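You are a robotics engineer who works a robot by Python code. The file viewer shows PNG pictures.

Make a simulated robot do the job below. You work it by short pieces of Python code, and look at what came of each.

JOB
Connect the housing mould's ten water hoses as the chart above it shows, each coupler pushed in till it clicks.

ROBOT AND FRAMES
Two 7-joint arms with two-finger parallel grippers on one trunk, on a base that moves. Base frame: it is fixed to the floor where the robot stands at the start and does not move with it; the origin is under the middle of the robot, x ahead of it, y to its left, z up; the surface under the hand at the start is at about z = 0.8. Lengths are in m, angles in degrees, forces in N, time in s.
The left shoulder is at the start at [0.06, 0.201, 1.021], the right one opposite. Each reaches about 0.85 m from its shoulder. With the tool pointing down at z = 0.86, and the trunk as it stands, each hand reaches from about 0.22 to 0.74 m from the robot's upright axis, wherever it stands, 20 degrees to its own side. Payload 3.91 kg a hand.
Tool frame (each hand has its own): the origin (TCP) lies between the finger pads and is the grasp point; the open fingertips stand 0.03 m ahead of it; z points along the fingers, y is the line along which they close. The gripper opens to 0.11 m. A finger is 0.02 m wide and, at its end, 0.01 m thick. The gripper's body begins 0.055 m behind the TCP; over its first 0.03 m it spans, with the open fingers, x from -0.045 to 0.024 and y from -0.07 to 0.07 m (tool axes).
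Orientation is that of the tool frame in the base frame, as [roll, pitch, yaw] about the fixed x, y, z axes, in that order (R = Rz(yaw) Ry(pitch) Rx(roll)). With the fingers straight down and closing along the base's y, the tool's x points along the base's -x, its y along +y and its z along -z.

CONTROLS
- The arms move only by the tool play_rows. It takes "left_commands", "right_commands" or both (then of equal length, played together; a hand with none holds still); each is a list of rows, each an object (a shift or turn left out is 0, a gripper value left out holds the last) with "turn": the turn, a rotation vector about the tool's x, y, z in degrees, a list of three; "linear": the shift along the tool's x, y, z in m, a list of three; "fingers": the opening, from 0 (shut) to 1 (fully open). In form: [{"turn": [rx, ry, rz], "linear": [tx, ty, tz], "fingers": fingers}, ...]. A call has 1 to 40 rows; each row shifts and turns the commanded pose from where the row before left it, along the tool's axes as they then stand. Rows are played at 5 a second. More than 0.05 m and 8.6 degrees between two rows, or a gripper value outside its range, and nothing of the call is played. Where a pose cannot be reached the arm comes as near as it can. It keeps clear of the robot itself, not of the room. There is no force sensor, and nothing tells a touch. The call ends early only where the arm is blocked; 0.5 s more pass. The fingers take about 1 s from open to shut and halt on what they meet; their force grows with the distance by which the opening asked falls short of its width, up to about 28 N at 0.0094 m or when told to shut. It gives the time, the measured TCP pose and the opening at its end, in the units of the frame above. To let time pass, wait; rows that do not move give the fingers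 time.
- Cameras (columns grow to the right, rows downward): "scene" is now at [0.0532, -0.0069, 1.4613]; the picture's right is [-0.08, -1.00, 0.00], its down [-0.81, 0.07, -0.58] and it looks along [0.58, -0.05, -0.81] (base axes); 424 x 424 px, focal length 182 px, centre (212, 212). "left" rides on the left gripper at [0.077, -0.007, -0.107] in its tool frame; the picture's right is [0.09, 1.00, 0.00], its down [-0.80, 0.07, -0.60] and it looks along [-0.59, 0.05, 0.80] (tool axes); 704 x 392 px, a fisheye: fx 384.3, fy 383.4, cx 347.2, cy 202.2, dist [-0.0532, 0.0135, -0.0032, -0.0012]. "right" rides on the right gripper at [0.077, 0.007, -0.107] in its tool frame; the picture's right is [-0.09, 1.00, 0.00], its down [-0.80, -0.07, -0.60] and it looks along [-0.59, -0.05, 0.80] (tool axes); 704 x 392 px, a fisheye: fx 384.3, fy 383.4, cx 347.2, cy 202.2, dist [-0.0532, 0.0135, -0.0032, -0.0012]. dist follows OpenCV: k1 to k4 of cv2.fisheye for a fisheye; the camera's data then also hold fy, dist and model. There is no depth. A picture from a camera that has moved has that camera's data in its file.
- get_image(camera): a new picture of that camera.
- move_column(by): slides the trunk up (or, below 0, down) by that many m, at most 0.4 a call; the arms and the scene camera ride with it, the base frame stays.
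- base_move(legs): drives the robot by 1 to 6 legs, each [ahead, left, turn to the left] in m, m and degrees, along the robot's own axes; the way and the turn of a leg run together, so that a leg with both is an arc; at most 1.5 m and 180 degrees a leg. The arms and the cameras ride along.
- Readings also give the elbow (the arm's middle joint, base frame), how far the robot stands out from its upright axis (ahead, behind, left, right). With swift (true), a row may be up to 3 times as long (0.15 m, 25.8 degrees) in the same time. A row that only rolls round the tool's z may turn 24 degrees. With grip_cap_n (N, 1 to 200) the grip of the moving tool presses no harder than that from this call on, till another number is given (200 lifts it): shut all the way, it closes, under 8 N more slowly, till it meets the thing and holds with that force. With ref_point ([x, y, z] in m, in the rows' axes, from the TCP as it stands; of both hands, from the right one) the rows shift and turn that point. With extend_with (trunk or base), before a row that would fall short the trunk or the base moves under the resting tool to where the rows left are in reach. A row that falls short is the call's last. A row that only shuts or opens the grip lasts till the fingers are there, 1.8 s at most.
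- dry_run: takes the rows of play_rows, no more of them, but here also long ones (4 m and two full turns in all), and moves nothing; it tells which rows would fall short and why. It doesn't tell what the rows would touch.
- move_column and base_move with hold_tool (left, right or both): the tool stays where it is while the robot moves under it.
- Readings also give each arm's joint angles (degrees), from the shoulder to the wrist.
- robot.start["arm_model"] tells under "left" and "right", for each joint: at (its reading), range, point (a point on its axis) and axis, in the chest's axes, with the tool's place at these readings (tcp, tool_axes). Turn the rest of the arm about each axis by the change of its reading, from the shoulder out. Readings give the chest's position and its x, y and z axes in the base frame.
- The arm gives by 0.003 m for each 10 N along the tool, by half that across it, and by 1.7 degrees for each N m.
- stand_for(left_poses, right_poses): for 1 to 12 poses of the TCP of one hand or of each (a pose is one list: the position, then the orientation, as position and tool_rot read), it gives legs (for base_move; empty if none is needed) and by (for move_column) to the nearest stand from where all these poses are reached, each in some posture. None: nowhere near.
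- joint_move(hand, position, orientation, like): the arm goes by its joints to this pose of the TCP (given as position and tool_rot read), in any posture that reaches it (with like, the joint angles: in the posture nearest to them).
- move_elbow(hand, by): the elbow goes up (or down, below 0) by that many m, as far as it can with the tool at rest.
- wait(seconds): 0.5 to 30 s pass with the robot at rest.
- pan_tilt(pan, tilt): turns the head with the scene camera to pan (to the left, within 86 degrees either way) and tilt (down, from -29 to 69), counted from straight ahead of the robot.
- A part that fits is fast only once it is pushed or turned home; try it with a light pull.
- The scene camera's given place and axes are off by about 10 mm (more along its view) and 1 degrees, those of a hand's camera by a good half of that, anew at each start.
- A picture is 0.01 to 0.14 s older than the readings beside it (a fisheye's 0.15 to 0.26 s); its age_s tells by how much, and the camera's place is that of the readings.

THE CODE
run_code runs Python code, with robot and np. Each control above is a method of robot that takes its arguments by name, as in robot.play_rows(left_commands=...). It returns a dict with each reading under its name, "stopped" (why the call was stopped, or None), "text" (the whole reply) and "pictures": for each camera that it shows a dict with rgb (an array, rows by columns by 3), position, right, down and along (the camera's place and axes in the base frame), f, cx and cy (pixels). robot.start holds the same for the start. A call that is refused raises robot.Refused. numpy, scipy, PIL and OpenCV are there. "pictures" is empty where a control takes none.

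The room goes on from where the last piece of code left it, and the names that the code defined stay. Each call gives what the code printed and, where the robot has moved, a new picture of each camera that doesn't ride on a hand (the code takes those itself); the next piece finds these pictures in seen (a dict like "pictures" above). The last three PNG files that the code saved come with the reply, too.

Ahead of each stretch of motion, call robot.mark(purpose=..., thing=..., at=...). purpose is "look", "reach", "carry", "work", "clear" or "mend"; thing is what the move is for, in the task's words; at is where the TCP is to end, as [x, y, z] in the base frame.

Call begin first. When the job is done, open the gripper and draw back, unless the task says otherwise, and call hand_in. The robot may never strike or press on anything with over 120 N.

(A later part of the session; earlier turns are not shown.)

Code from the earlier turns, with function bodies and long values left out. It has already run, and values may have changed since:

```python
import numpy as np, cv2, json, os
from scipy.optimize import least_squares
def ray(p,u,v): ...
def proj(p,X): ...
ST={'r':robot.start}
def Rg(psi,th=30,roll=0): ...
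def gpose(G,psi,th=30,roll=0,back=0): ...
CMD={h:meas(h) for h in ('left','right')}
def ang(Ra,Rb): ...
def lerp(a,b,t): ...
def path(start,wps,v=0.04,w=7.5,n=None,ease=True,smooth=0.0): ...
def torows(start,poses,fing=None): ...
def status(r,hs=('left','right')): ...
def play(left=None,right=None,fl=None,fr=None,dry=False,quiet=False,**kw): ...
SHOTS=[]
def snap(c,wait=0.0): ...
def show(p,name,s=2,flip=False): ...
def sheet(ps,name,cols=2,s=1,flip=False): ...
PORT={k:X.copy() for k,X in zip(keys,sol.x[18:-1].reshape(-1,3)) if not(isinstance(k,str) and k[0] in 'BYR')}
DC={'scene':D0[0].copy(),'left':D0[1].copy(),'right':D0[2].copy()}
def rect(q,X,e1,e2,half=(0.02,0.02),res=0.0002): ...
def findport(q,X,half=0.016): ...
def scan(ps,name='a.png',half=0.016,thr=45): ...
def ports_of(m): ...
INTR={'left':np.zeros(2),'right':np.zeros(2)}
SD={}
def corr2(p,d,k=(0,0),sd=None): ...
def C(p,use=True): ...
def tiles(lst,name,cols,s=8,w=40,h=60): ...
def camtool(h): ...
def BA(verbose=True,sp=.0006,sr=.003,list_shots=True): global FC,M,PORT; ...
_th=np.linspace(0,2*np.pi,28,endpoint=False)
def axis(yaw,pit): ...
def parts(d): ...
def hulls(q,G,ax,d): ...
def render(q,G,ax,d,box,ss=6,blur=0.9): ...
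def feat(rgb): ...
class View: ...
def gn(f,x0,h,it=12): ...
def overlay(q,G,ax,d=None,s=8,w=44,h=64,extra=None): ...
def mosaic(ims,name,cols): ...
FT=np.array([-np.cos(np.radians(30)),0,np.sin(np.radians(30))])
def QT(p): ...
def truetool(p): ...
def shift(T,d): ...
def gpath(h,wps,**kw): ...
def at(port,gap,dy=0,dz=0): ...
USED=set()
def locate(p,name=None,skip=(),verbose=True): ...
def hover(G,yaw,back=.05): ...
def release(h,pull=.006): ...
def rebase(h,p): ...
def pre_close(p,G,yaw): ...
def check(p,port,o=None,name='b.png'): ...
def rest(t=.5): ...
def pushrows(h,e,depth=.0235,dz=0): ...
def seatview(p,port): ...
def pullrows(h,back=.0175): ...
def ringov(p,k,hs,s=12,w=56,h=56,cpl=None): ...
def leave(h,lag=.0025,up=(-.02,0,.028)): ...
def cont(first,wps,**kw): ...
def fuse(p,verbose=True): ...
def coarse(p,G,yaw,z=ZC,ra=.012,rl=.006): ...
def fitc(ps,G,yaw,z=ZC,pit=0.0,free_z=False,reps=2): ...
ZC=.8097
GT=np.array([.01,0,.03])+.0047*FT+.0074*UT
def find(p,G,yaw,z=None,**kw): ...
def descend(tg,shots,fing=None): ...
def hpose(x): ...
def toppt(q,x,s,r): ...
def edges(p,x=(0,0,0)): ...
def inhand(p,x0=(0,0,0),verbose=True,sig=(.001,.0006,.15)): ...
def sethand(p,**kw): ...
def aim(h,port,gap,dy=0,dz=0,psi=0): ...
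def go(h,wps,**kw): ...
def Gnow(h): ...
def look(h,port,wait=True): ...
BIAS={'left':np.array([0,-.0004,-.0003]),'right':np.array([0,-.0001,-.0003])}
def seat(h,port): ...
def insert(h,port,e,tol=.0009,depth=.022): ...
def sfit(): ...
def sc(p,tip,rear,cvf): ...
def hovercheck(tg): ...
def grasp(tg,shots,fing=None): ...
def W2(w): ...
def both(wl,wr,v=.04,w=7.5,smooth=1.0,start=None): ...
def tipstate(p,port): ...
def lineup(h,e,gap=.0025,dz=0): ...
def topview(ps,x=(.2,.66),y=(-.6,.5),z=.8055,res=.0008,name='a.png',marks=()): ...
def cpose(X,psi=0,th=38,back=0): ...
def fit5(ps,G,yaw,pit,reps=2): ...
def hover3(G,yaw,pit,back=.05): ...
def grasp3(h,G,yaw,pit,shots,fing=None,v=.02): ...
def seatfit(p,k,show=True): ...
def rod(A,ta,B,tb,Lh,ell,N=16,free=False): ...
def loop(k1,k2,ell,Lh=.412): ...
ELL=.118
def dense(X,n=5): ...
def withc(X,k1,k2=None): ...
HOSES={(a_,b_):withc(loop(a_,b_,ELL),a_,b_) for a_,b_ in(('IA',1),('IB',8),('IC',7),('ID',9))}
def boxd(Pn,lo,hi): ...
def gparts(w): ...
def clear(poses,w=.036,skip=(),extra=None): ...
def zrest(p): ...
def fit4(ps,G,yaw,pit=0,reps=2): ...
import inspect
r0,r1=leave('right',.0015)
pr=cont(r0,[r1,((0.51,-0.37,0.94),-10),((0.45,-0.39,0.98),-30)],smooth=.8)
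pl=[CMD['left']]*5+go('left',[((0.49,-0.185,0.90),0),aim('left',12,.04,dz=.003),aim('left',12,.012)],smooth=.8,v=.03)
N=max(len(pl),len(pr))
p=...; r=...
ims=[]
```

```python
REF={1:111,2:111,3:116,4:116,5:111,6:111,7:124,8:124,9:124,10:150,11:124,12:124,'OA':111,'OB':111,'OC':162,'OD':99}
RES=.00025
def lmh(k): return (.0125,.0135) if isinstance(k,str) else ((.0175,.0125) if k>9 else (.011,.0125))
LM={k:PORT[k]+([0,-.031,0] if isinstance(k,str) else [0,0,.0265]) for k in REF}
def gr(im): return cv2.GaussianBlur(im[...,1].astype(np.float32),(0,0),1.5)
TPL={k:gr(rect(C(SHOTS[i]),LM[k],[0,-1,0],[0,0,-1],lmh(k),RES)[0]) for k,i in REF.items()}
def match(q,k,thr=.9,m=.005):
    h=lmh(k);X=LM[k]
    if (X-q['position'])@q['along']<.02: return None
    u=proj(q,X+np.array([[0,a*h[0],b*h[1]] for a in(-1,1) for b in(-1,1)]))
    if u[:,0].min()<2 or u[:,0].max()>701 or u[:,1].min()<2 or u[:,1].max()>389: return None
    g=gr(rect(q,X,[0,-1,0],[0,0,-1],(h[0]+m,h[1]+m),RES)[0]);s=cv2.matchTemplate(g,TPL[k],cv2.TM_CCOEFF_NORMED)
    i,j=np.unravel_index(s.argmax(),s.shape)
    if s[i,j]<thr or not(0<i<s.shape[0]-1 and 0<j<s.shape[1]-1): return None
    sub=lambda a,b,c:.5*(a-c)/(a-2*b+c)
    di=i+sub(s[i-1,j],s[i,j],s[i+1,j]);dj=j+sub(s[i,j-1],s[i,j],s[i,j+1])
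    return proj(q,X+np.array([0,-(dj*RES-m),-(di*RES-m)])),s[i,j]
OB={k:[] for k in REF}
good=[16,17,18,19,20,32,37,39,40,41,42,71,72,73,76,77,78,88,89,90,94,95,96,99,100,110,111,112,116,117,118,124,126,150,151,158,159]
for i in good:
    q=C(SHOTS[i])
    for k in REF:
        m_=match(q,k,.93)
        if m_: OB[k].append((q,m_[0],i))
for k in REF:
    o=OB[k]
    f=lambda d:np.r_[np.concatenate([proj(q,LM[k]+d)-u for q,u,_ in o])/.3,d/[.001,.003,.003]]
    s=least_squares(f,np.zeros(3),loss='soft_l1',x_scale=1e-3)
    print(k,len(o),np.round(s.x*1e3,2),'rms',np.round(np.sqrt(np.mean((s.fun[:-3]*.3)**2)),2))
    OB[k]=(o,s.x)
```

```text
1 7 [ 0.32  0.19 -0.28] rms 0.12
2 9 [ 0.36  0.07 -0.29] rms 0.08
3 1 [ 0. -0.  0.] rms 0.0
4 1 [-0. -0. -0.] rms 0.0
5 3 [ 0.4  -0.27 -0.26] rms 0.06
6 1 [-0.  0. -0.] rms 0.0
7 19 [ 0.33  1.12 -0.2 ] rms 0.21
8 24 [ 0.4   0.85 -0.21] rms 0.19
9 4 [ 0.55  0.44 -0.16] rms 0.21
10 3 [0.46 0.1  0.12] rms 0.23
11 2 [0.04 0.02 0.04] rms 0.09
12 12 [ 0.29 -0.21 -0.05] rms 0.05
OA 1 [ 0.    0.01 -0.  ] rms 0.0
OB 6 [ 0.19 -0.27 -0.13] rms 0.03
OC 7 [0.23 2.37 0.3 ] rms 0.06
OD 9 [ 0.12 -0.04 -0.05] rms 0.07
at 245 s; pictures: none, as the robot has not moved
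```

```python
for k in REF:
    o,d=OB[k]
    if len(o)<3:
        c=C(SHOTS[REF[k]])['position'];v=LM[k]-c;d=v/v[0]*.00035
    LM[k]=LM[k]+d
def holes(p,skip=()):
    q=C(p);good=[]
    for x in scan([p],name=None,half=.013,thr=30):
        if x[1] in USED or x[1] in skip: continue
        uv,sc,rad,_=findport(q,PORT[x[1]],.013)
        d=ray(q,*uv);Xc=q['position']+d*(PORT[x[1]][0]-q['position'][0])/d[0]
        ring=proj(q,Xc+.0066*np.stack([0*_th,np.cos(_th),np.sin(_th)],1)).astype(np.float32)
        g=cv2.remap(q['rgb'].max(2).astype(np.float32),ring[None,:,0].copy(),ring[None,:,1].copy(),cv2.INTER_LINEAR)[0]
        c=q['rgb'][int(round(uv[1])),int(round(uv[0]))].max()
        if rad>4.15 and (g.min()-c)>0.45*(np.median(g)-c) and np.linalg.norm(Xc-PORT[x[1]])<.006: good.append((x[1],PORT[x[1]],x[2]))
    return good
def locate(p,name=None,skip=(),verbose=True):
    SD.pop(p['id'],None);h=p['cam']
    for rep in range(2):
        q=C(p);o=holes(p,skip)
        for k in REF:
            m_=match(q,k,.92)
            if m_: o.append(('n%s'%k,LM[k],m_[0]))
        if not o:
            if verbose: print('no ports seen')
            return []
        X=np.array([x[1] for x in o]);U=np.array([x[2] for x in o])
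        f=lambda sd:np.r_[((proj(corr2(p,DC[h],INTR[h],sd),X)-U)/.2).ravel(),sd/([.0007]*3+[.002]*3)]
        s=least_squares(f,np.zeros(6),loss='soft_l1',f_scale=2,x_scale=1e-3);SD[p['id']]=s.x
    if verbose: print(p['id'],p['cam'],'marks',[x[0] for x in o],'res',np.round(abs(s.fun[:-6]).max()*.2,2),'corr',np.round(s.x[:3]*1e3,2),np.round(np.degrees(s.x[3:]),2))
    return o
locate(p,skip=[12]);sethand(p);e,ims=check(p,12,name=None)
oo=[seatfit(p,k) for k in ('OD',11,10,9)]
mosaic(oo,'a.png',4);mosaic(ims,'b.png',1)
```

```text
162 left marks ['n7', 'n8', 'n9', 'nOC', 'nOD'] res 0.16 corr [ 1.06  1.52 -0.13] [-0.06  0.01  0.06]
left 162 edges 136.0 188.2 along -0.4 up -0.3 pitch 1.6 tipup 0.5 open 0.015
left tip - port 12 mm [-9.91  1.7   3.08] yaw -0.03 pitch 3.20
OD shot 162 depth past nominal 1.4 mm, yaw 2.9 pitch 2.7
11 shot 162 depth past nominal 2.6 mm, yaw 0.8 pitch 4.7
10 shot 162 depth past nominal 2.4 mm, yaw -5.0 pitch 2.2
9 shot 162 depth past nominal 1.3 mm, yaw -2.1 pitch 1.1
at 245 s; pictures: a.png, b.png
```

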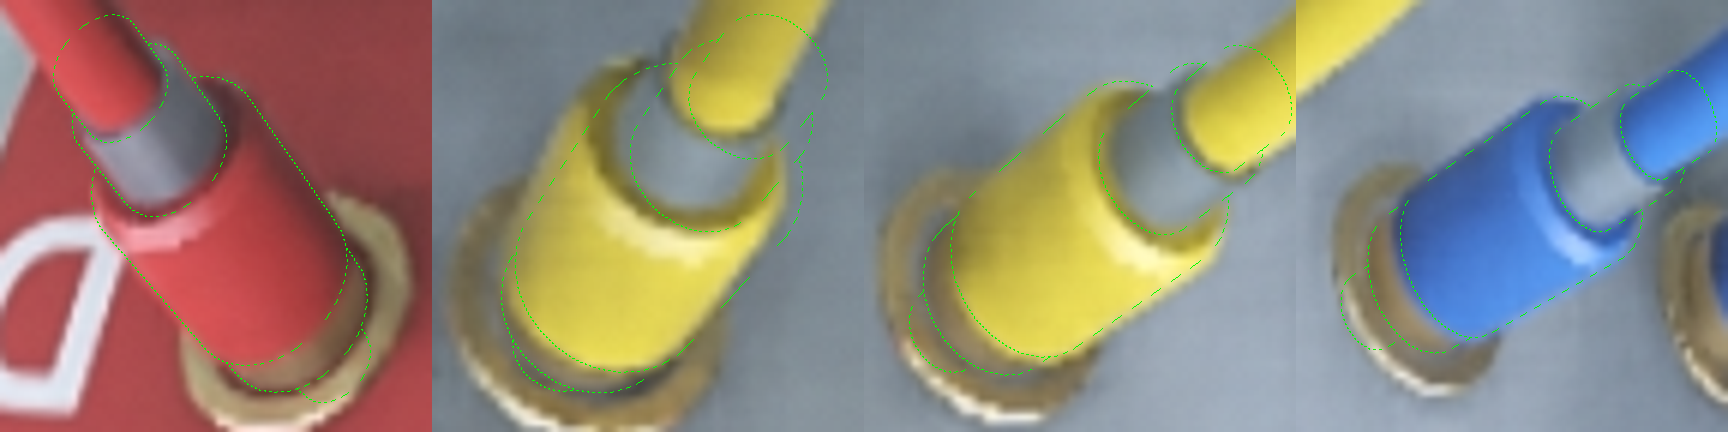

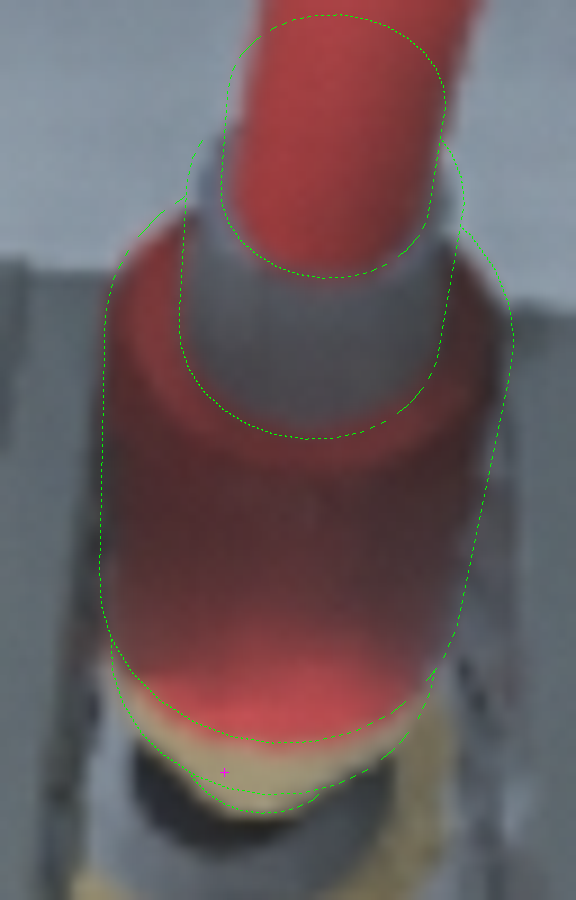

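```python
robot.mark(purpose='work',thing='red coupler into port 12',at=[float(x) for x in aim('left',12,-.012)[0]])
ok=insert('left',12,e,tol=.0012);print(ok)
```

```text
163 left marks ['n8', 'n9', 'nOC', 'nOD'] res 0.16 corr [ 0.22  1.62 -1.14] [-0.17  0.03  0.09]
left 163 edges 136.3 188.2 along -0.4 up -0.3 pitch 1.4 tipup 0.4 open 0.015
left tip - port 12 mm [-2.9  -1.38  0.27] yaw 0.34 pitch 0.16
left 164 edges 134.3 189.0 along -0.4 up -0.2 pitch 3.7 tipup 1.6 open 0.0151
left tip - port 12 mm [ 9.52 -0.04 -0.09] yaw 0.45 pitch -1.36
lag 12.5
left 165 edges 134.3 189.0 along -0.4 up -0.2 pitch 3.7 tipup 1.6 open 0.015
left tip - port 12 mm [9.34 0.03 0.07] yaw 0.10 pitch 0.01
moved under the pull -0.2 mm
True
at 250 s; pictures: scene, b.png
```

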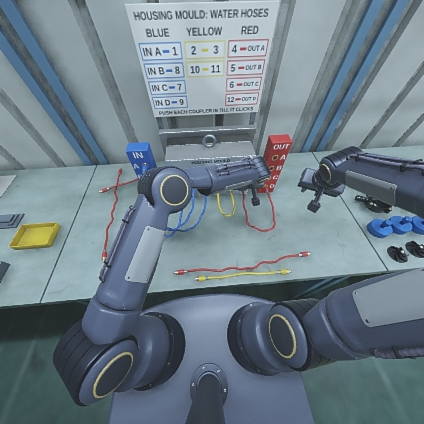

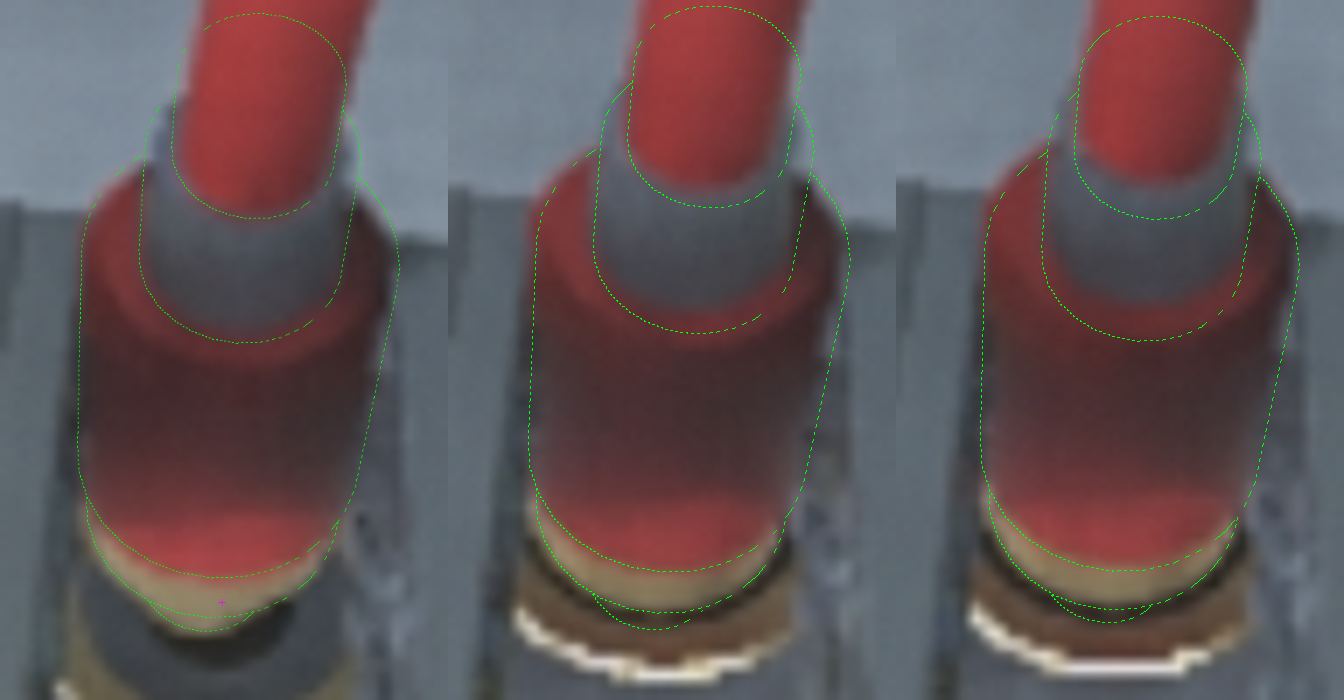

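```python
ims=[]
for i in (127,128,141,142,164,165):
    q=SHOTS[i];im=cv2.resize(q['rgb'][125:225,305:365],None,fx=5,fy=5,interpolation=cv2.INTER_CUBIC).copy()
    for y in range(0,500,50): cv2.line(im,(0,y),(10,y),(0,255,0),1)
    cv2.putText(im,str(i),(15,20),0,.7,(255,0,255),2);ims.append(im)
mosaic(ims,'a.png',6)
pq=snap('right');show(pq,'b.png',flip=True)
```

```text
at 250 s; pictures: a.png, b.png
```

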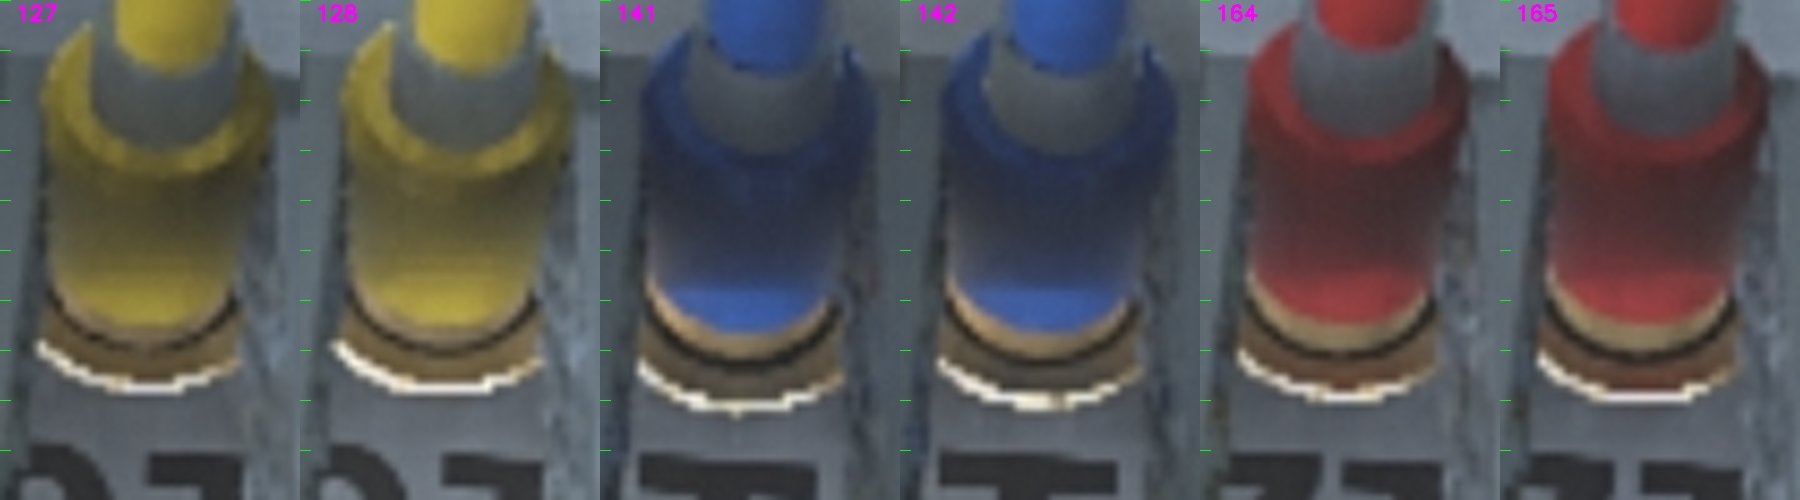

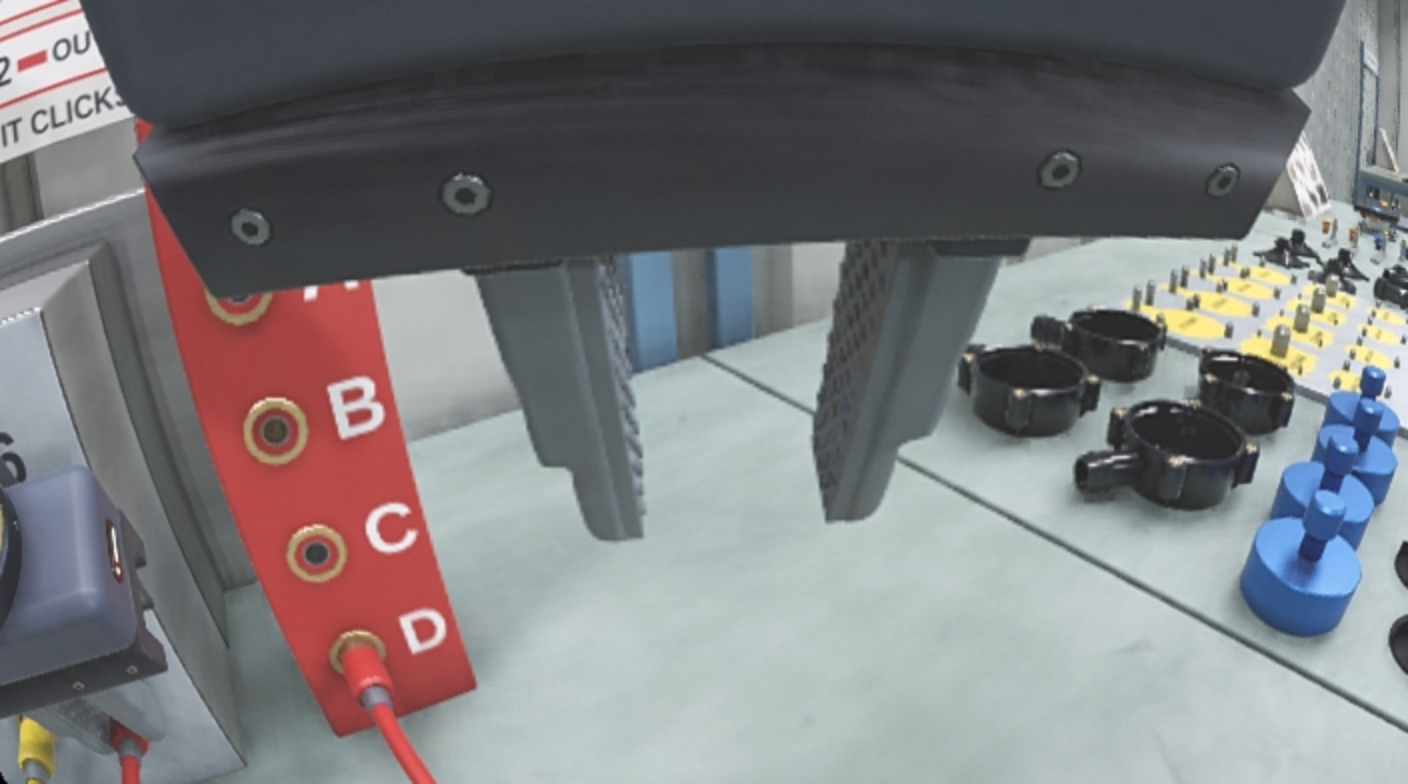

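```python
HOSES[(12,'OD')]=withc(loop(12,'OD',ELL),12,'OD');X=HOSES[(12,'OD')];print(np.round(X.min(0),3),np.round(X.max(0),3))
sc=snap('scene')
topview([sc],x=(.18,.62),y=(-.45,.25),z=.807,name='a.png')
```

```text
[ 0.409 -0.313  0.805] [ 0.606 -0.186  0.861]
at 250 s; pictures: a.png
```

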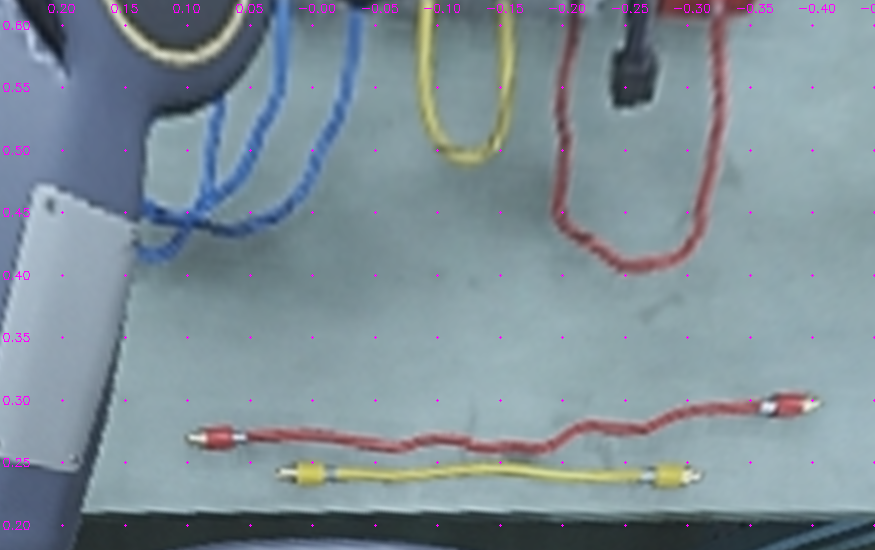

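```python
tg={'left':(np.array([.269,.076,ZC]),90.),'right':(np.array([.296,-.382,ZC]),-86.)}
r0,r1=leave('left',.0022)
pl=cont(r0,[r1,((0.48,-0.16,0.95),10),((0.33,0.0,0.925),55),hover(*tg['left'])],smooth=.8)
pr=go('right',[((0.34,-0.37,0.92),-70),hover(*tg['right'])],smooth=.8);pr=[CMD['right']]*(len(pl)-len(pr))+pr
clear(pl);clear(pr)
print(np.round([np.linalg.norm(a[0]-b[0]) for a,b in zip(pl,pr)],2))
r=play(left=pl,right=pr,dry=True)
if 'every row' in r['text']:
    robot.mark(purpose='reach',thing='red hose for 6 - OUT C, both couplers',at=[float(x) for x in pl[-1][0]])
    r=play(left=pl,right=pr,fl=.32,fr=.32)
    a=hovercheck(tg);print(tg)
```

```text
finger-wall 7mm@0; finger-(12, 'OD') 13mm@0; finger-(10, 11) 14mm@0; body-wall 16mm@0; wrist-wall 45mm@0; body-(10, 11) 59mm@0 of 19
finger-(12, 'OD') 116mm@18; body-(12, 'OD') 118mm@18; body-wall 125mm@0; finger-wall 136mm@0; cam-(12, 'OD') 136mm@18; wrist-(12, 'OD') 163mm@18 of 19
[0.26 0.26 0.26 0.25 0.23 0.23 0.23 0.24 0.26 0.29 0.31 0.33 0.35 0.37 0.37 0.38 0.38 0.38 0.39]
every row is in reach
left tcp [0.269  0.0409 0.8758] err_mm [ 0.   0.9 -0.8] rot_err [ 0.3  -0.26  0.15] open 0.0349 q [-48.6, 45.1, 3.2, 118.0, -34.6, 65.1, 170.6] elb [0.2207, 0.1161, 1.308]
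right tcp [ 0.2905 -0.3446  0.8786] err_mm [-3.   1.4  2. ] rot_err [-0.03  0.35  0.1 ] open 0.0349 q [-8.7, 15.2, -16.9, 139.0, -74.8, 46.7, 142.1] elb [0.1488, -0.2994, 1.3314]
t 254.0 chest [0.0014, -0.0014, 1.0216] stopped None
no ports seen
  cam-cmd [-0.7  1.  -0.7] read-cmd [ 0.4  1.1 -0.7]
no ports seen
  cam-cmd [-3.2  1.8  2. ] read-cmd [-2.7  1.4  2.2]
fit [0.2678 0.0748 0.8097] yaw 92.9 pitch 0.0 rms 1.49
fit [ 0.2954 -0.3784  0.8097] yaw -86.5 pitch 0.0 rms 1.40
{'left': (array([0.2678, 0.0748, 0.8097]), np.float64(92.90994262521181)), 'right': (array([ 0.2954, -0.3784,  0.8097]), np.float64(-86.50370618817384))}
at 254 s; pictures: scene, a.png, b.png
```

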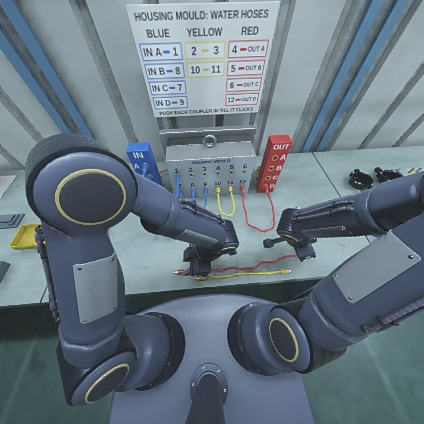

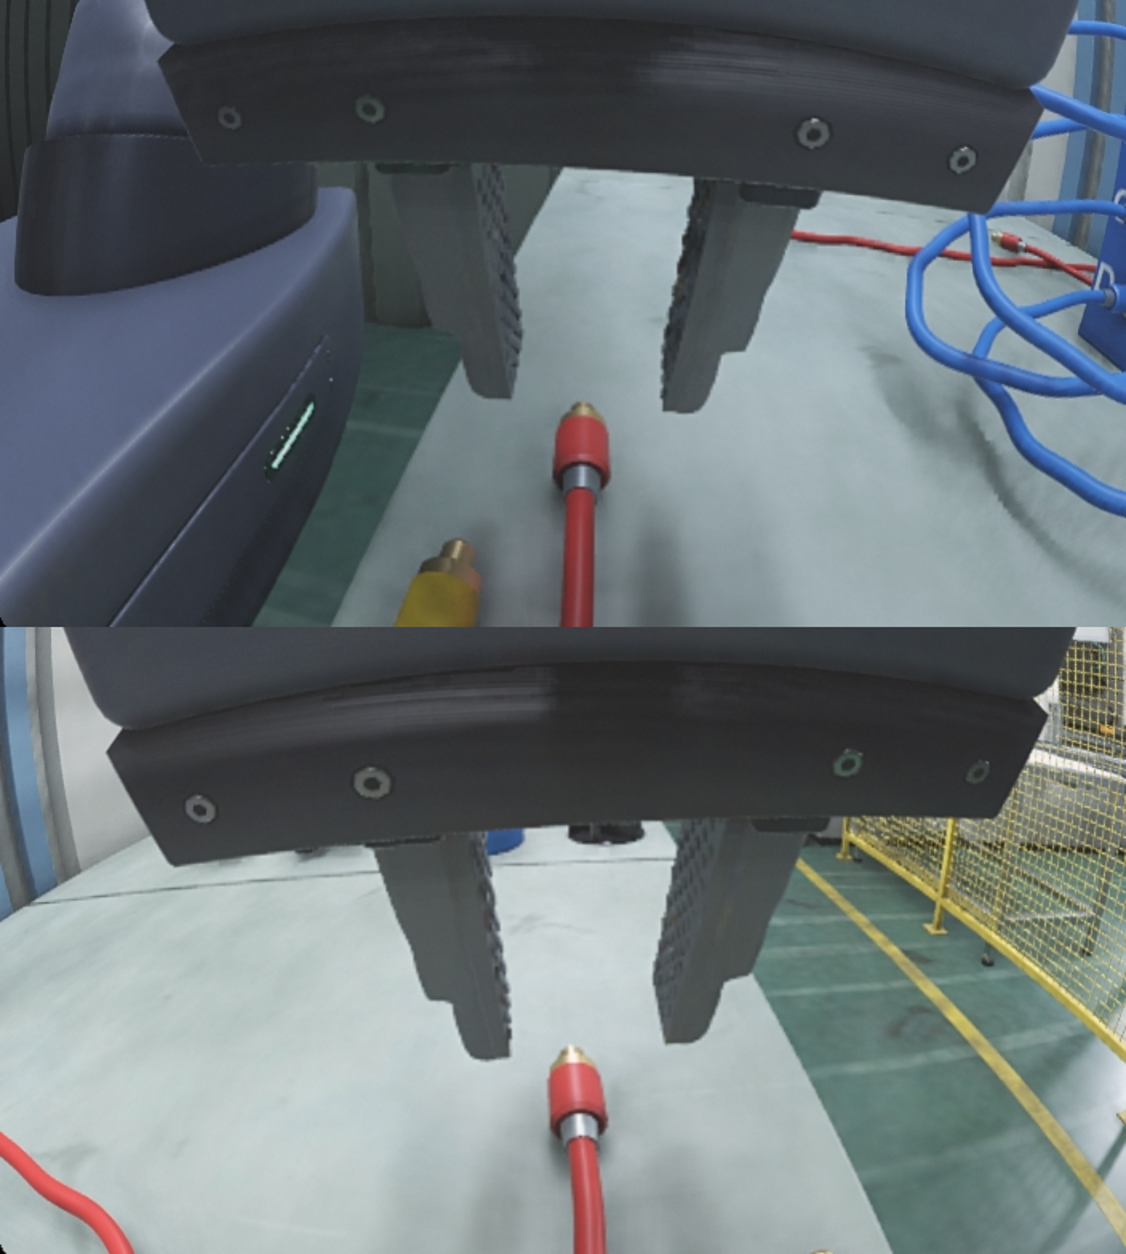

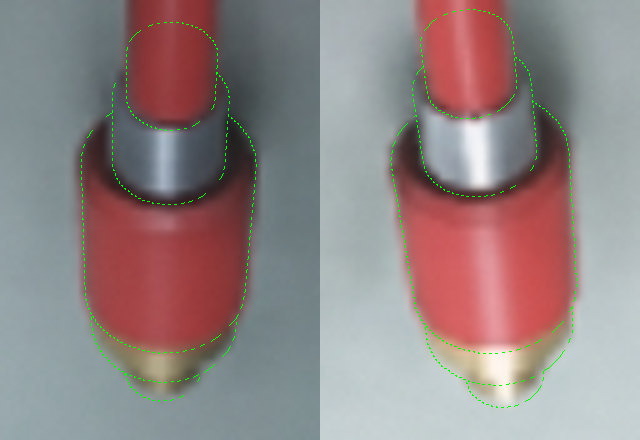

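```python
a=grasp(tg,a)
print(ST['r']['left_joint angles'],ST['r']['right_joint angles'])
```

```text
no ports seen
  cam-cmd [-1.  -0.9 -0.3] read-cmd [-1.   0.3  1.1]
fit [0.2682 0.0742 0.8097] yaw 93.4 pitch 0.0 rms 1.67
left 170 edges 137.0 187.2 along -0.6 up -0.5 pitch -0.2 tipup -0.5 open 0.0349
left coupler - grip: along -0.2 across -1.1 up -0.1
no ports seen
  cam-cmd [-0.1 -0.4 -0.5] read-cmd [ 0.3 -0.4 -1.2]
fit [ 0.2947 -0.38    0.8097] yaw -86.5 pitch 0.0 rms 1.42
right 171 edges 127.6 179.9 along 0.2 up 0.4 pitch -1.0 tipup -0.1 open 0.0349
right coupler - grip: along 1.3 across -0.9 up 0.5
left 172 edges 139.7 189.0 along 0.1 up 0.1 pitch -0.5 tipup -0.2 open 0.0152
right 173 edges 126.3 179.0 along 0.1 up 0.1 pitch -0.8 tipup -0.3 open 0.0152
[-56.0, 50.5, -11.5, 121.1, -28.7, 52.1, 165.5] [-1.6, 25.0, -19.2, 137.6, -89.2, 39.1, 154.2]
at 257 s; pictures: scene, b.png
```

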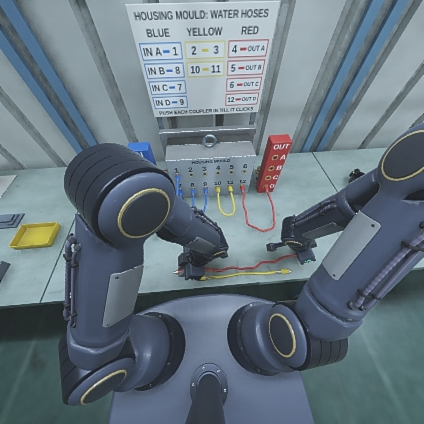

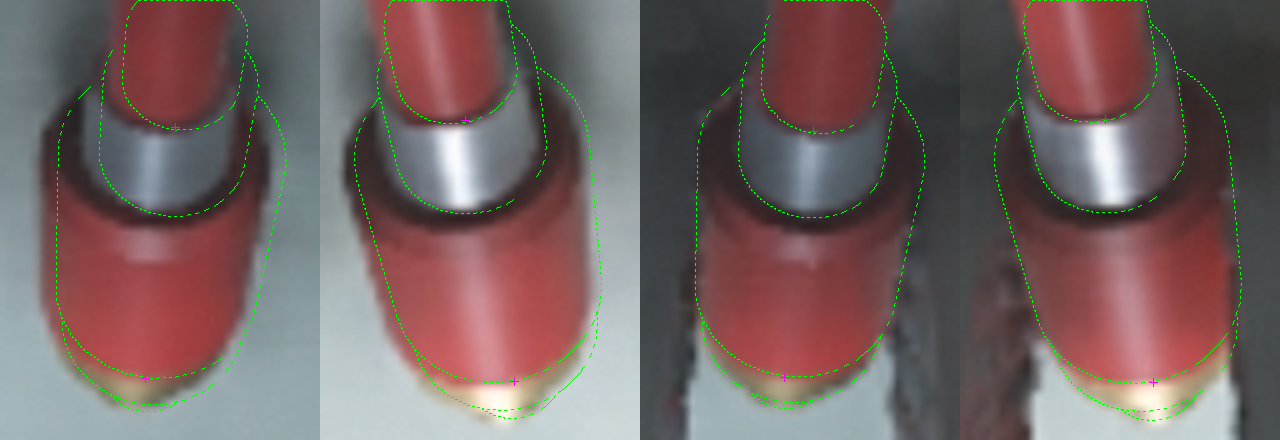

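```python
def hosecheck(pl,pr,step=3,Lh=.412,ell=None):
    for i in list(range(0,len(pl),step))+[len(pl)-1]:
        (p1,R1),(p2,R2)=pl[i],pr[i]
        g1=p1+R1@GT;g2=p2+R2@GT;a1=R1@FT;a2=R2@FT
        X=rod(g1-.0215*a1,-a1,g2-.0215*a2,-a2,Lh,ell or ELL)
        dm=min((round(float(np.linalg.norm(dense(X)[:,None]-H[None],axis=2).min()),3),str(k)) for k,H in HOSES.items())
        print(i,np.round(g1,3),np.round(g2,3),'low',np.round(X[X[:,2].argmin()],3),'xmin',round(X[:,0].min(),3),dm)
wl=[((0.27,0.07,0.85),91),((0.32,0.04,0.92),65),((0.39,-0.04,0.97),30),((0.44,-0.085,0.98),10),((0.45,-0.095,0.98),6)]
wr=[((0.296,-0.376,0.85),-85),((0.345,-0.365,0.915),-62),((0.44,-0.33,0.935),-22),aim('right','OC',.045,dz=.004),aim('right','OC',.012)]
pl,pr=both(wl,wr)
clear(pl,w=.017);clear(pr,w=.017);hosecheck(pl,pr)
r=play(left=pl,right=pr,dry=True)
if 'every row' in r['text']:
    robot.mark(purpose='carry',thing='red hose to OUT C and 6',at=[float(x) for x in pr[-1][0]])
    r=play(left=pl,right=pr)
    p,e,im=look('right','OC');mosaic([im,cv2.resize(seatfit(p,12),(900,900))],'b.png',2);show(p,'a.png',flip=True)
```

```text
rows 15 gap [0.45  0.441 0.43  0.418 0.404 0.386 0.366 0.346 0.326 0.306 0.287 0.271 0.259 0.253 0.255]
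body-('IA', 1) 106mm@0; finger-('IA', 1) 118mm@4; body-('ID', 9) 124mm@0; finger-(10, 11) 128mm@14; body-('IB', 8) 130mm@0; finger-('IB', 8) 134mm@2 of 15
finger-wall 28mm@14; body-wall 41mm@14; finger-(12, 'OD') 43mm@14; wrist-wall 72mm@14; body-(12, 'OD') 102mm@0; cam-(12, 'OD') 120mm@0 of 15
0 [0.269 0.072 0.829] [ 0.295 -0.377  0.829] low [ 0.269 -0.153  0.805] xmin 0.268 (0.129, "(12, 'OD')")
3 [0.305 0.049 0.899] [ 0.33  -0.368  0.895] low [ 0.268 -0.162  0.836] xmin 0.267 (0.135, "(12, 'OD')")
6 [0.345 0.012 0.938] [ 0.379 -0.353  0.922] low [ 0.261 -0.175  0.865] xmin 0.26 (0.138, "(12, 'OD')")
9 [ 0.384 -0.033  0.965] [ 0.433 -0.333  0.931] low [ 0.284 -0.217  0.882] xmin 0.274 (0.123, "(12, 'OD')")
12 [ 0.431 -0.077  0.978] [ 0.521 -0.31   0.91 ] low [ 0.363 -0.253  0.875] xmin 0.323 (0.075, "(12, 'OD')")
14 [ 0.45  -0.095  0.98 ] [ 0.57  -0.305  0.9  ] low [ 0.407 -0.258  0.869] xmin 0.352 (0.055, "(12, 'OD')")
every row is in reach
left tcp [ 0.4387 -0.0956  1.0049] err_mm [-0.3  0.6  1.3] rot_err [-0.58 -0.26  0.15] open 0.0152 q [-52.8, 39.0, -2.2, 94.7, -46.8, 53.4, 83.2] elb [0.1881, 0.133, 1.3284]
right tcp [ 0.5581 -0.3046  0.9209] err_mm [-0.1  0.5 -2.1] rot_err [ 0.17 -0.4   0.  ] open 0.0152 q [13.1, 26.8, 3.6, 101.6, -38.8, 20.8, 16.9] elb [0.2077, -0.3368, 1.293]
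t 260.8 chest [0.0029, -0.0019, 1.0211] stopped None
174 right marks [5, 'n5', 'n12', 'nOD'] res 0.17 corr [ 0.34  1.55 -0.39] [ 0.07  0.05 -0.1 ]
right 174 edges 125.7 179.2 along 0.1 up 0.1 pitch -0.1 tipup -0.0 open 0.0152
right tip - port OC mm [-10.95   0.46  -0.87] yaw -0.15 pitch 0.99
12 shot 174 depth past nominal 1.2 mm, yaw -2.4 pitch 4.8
at 261 s; pictures: scene, b.png, a.png
```

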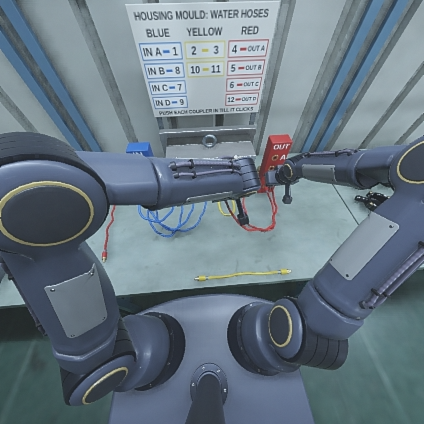

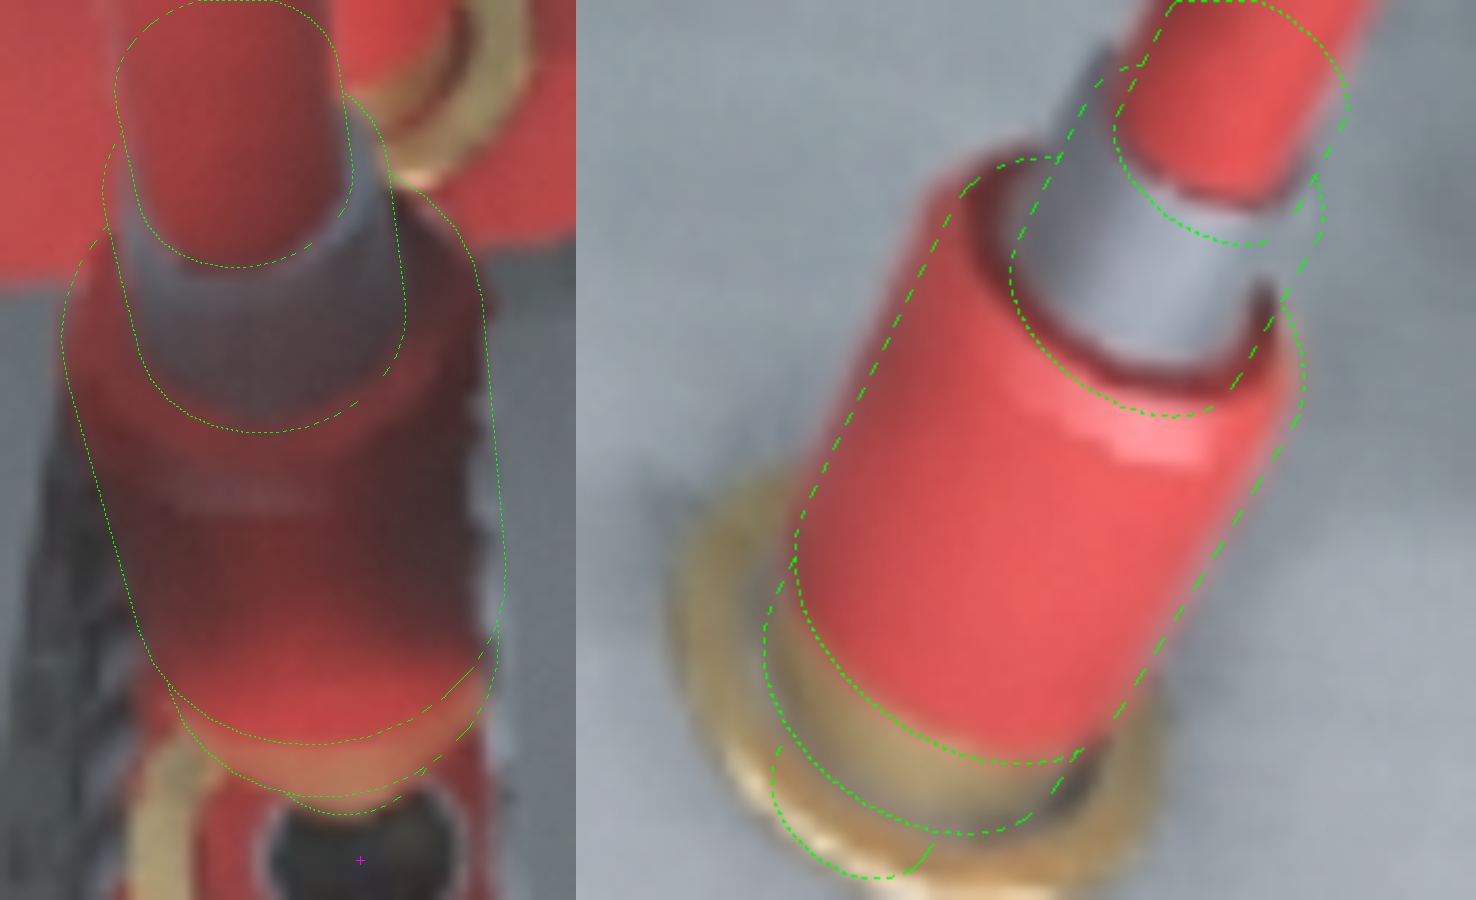

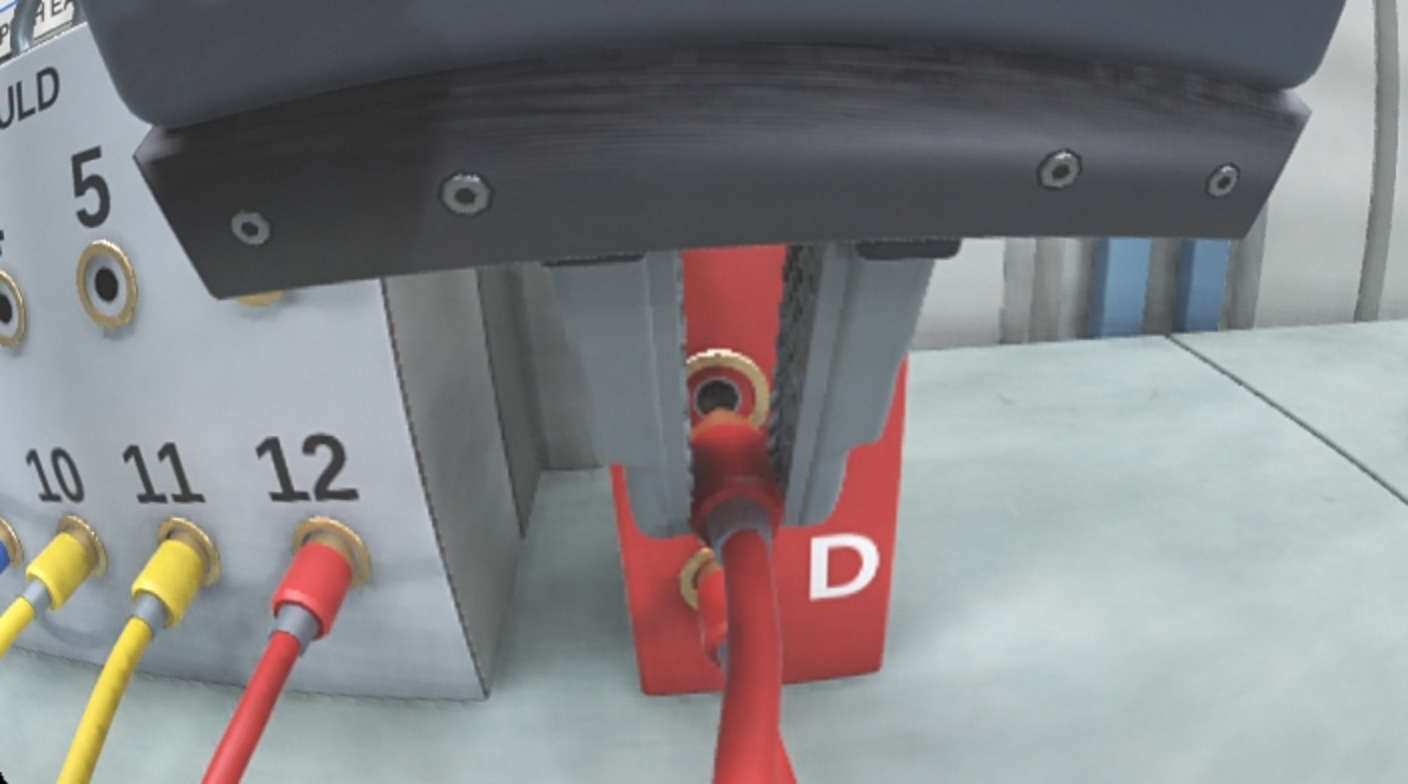

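```python
oo=[seatfit(p,k) for k in (12,11,10)]
robot.mark(purpose='work',thing='red coupler into OUT C',at=[float(x) for x in aim('right','OC',-.012)[0]])
ok=insert('right','OC',e,tol=.0012);print(ok)
mosaic(oo,'a.png',3)
```

```text
12 shot 174 depth past nominal 1.2 mm, yaw -2.4 pitch 4.8
11 shot 174 depth past nominal 1.9 mm, yaw -1.3 pitch 4.9
10 shot 174 depth past nominal 1.2 mm, yaw -4.6 pitch 1.3
175 right marks [5, 'n5', 'n12', 'nOD'] res 0.17 corr [ 0.01  2.48 -0.68] [ 0.11  0.08 -0.14]
right 175 edges 125.6 179.2 along 0.1 up 0.0 pitch -0.1 tipup 0.0 open 0.0152
right tip - port OC mm [-1.49 -0.03 -0.43] yaw -0.13 pitch 1.09
right 176 edges 125.0 179.2 along 0.0 up 0.0 pitch 0.4 tipup 0.2 open 0.0152
right tip - port OC mm [12.13  0.14 -0.45] yaw -0.01 pitch -0.69
lag 9.9
right 177 edges 125.1 179.2 along 0.1 up 0.0 pitch 0.3 tipup 0.2 open 0.0152
right tip - port OC mm [11.94  0.17 -0.21] yaw 0.01 pitch 0.57
moved under the pull -0.2 mm
True
at 266 s; pictures: scene, b.png, a.png
```

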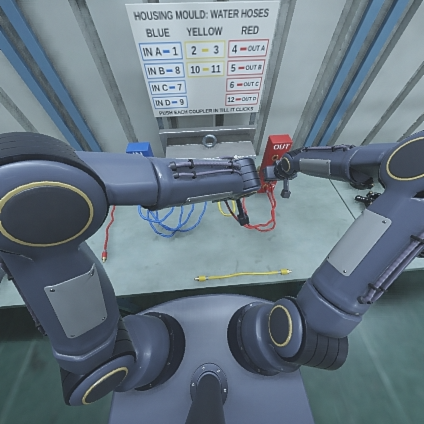

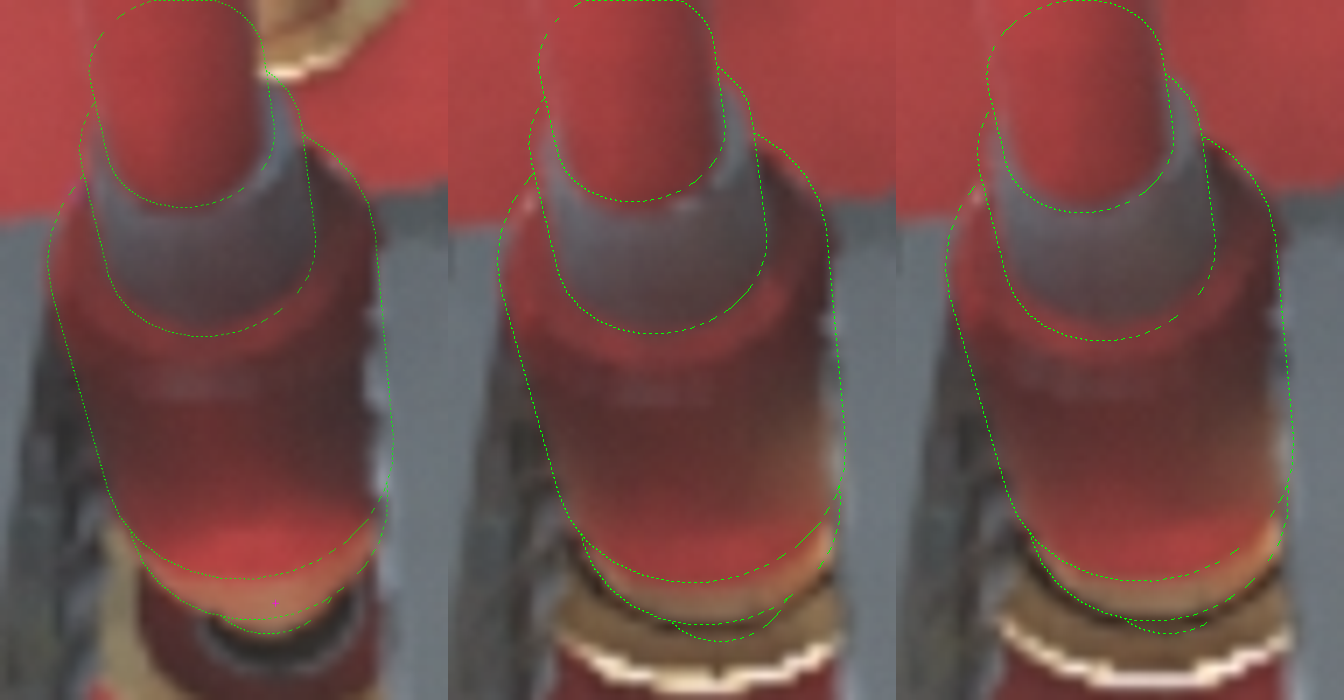

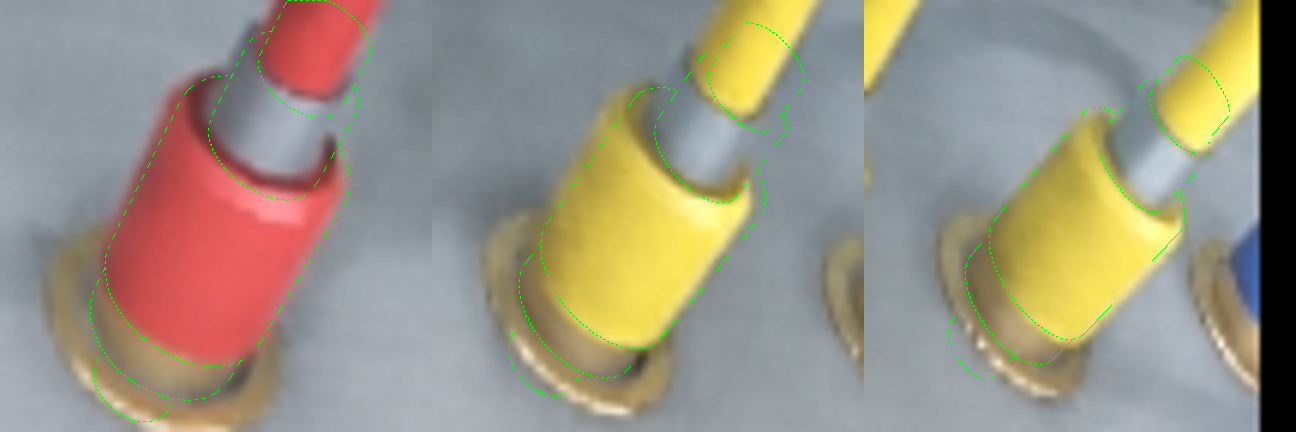

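```python
r0,r1=leave('right',.0022)
pr=cont(r0,[r1,((0.51,-0.37,0.985),-12),((0.44,-0.385,1.01),-40)],smooth=.8)
pl=[CMD['left']]*5+go('left',[((0.49,-0.18,0.965),0),aim('left',6,.04,dz=.002),aim('left',6,.012)],smooth=.8,v=.03)
print(len(pl),len(pr));clear(pl,w=.017);clear(pr)
N=max(len(pl),len(pr))
print(np.round([np.linalg.norm(pl[min(i,len(pl)-1)][0]-pr[min(i,len(pr)-1)][0]) for i in range(N)],3))
r=play(left=pl,right=pr,dry=True)
if 'every row' in r['text']:
    robot.mark(purpose='carry',thing='red coupler to port 6',at=[float(x) for x in pl[-1][0]])
    r=play(left=pl,right=pr,fr=.3)
    p,e,im=look('left',6);mosaic([im,cv2.resize(seatfit(p,'OC'),(900,900))],'b.png',2);show(p,'a.png',flip=True)
```

```text
12 12
finger-wall 28mm@11; body-wall 43mm@11; finger-(12, 'OD') 74mm@11; finger-(10, 11) 81mm@11; wrist-wall 82mm@11; body-(10, 11) 146mm@11 of 12
finger-wall 5mm@0; body-wall 19mm@0; finger-(12, 'OD') 45mm@0; wrist-wall 49mm@0; body-(12, 'OD') 107mm@0; cam-(12, 'OD') 122mm@0 of 12
[0.265 0.265 0.265 0.256 0.252 0.244 0.227 0.208 0.195 0.199 0.217 0.231]
every row is in reach
left tcp [ 0.5582 -0.1954  0.9709] err_mm [-0.2  0.3  2.2] rot_err [-0.26 -0.09 -0.05] open 0.0152 q [-46.1, 64.0, 0.9, 57.5, -43.7, 57.3, 65.0] elb [0.2714, 0.0462, 1.2332]
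right tcp [ 0.4317 -0.379   1.0327] err_mm [ 0.2 -1.1 -0.9] rot_err [-0.06 -0.34 -0.2 ] open 0.0333 q [7.5, 1.0, 0.3, 112.0, -49.7, 45.7, 57.9] elb [0.0665, -0.3195, 1.3376]
t 268.6 chest [0.0013, -0.0018, 1.0205] stopped None
178 left marks [2, 3, 4, 5, 'OB', 'n1', 'n2', 'n7', 'n8', 'n9', 'nOA', 'nOB', 'nOC'] res 0.25 corr [ 1.2   1.82 -0.09] [-0.18 -0.09  0.13]
left 178 edges 138.3 189.1 along -0.0 up -0.0 pitch 0.7 tipup 0.3 open 0.0152
left tip - port 6 mm [-11.94   0.84   2.54] yaw -0.15 pitch 1.45
OC shot 178 depth past nominal 1.2 mm, yaw 1.2 pitch 2.5
at 269 s; pictures: scene, b.png, a.png
```

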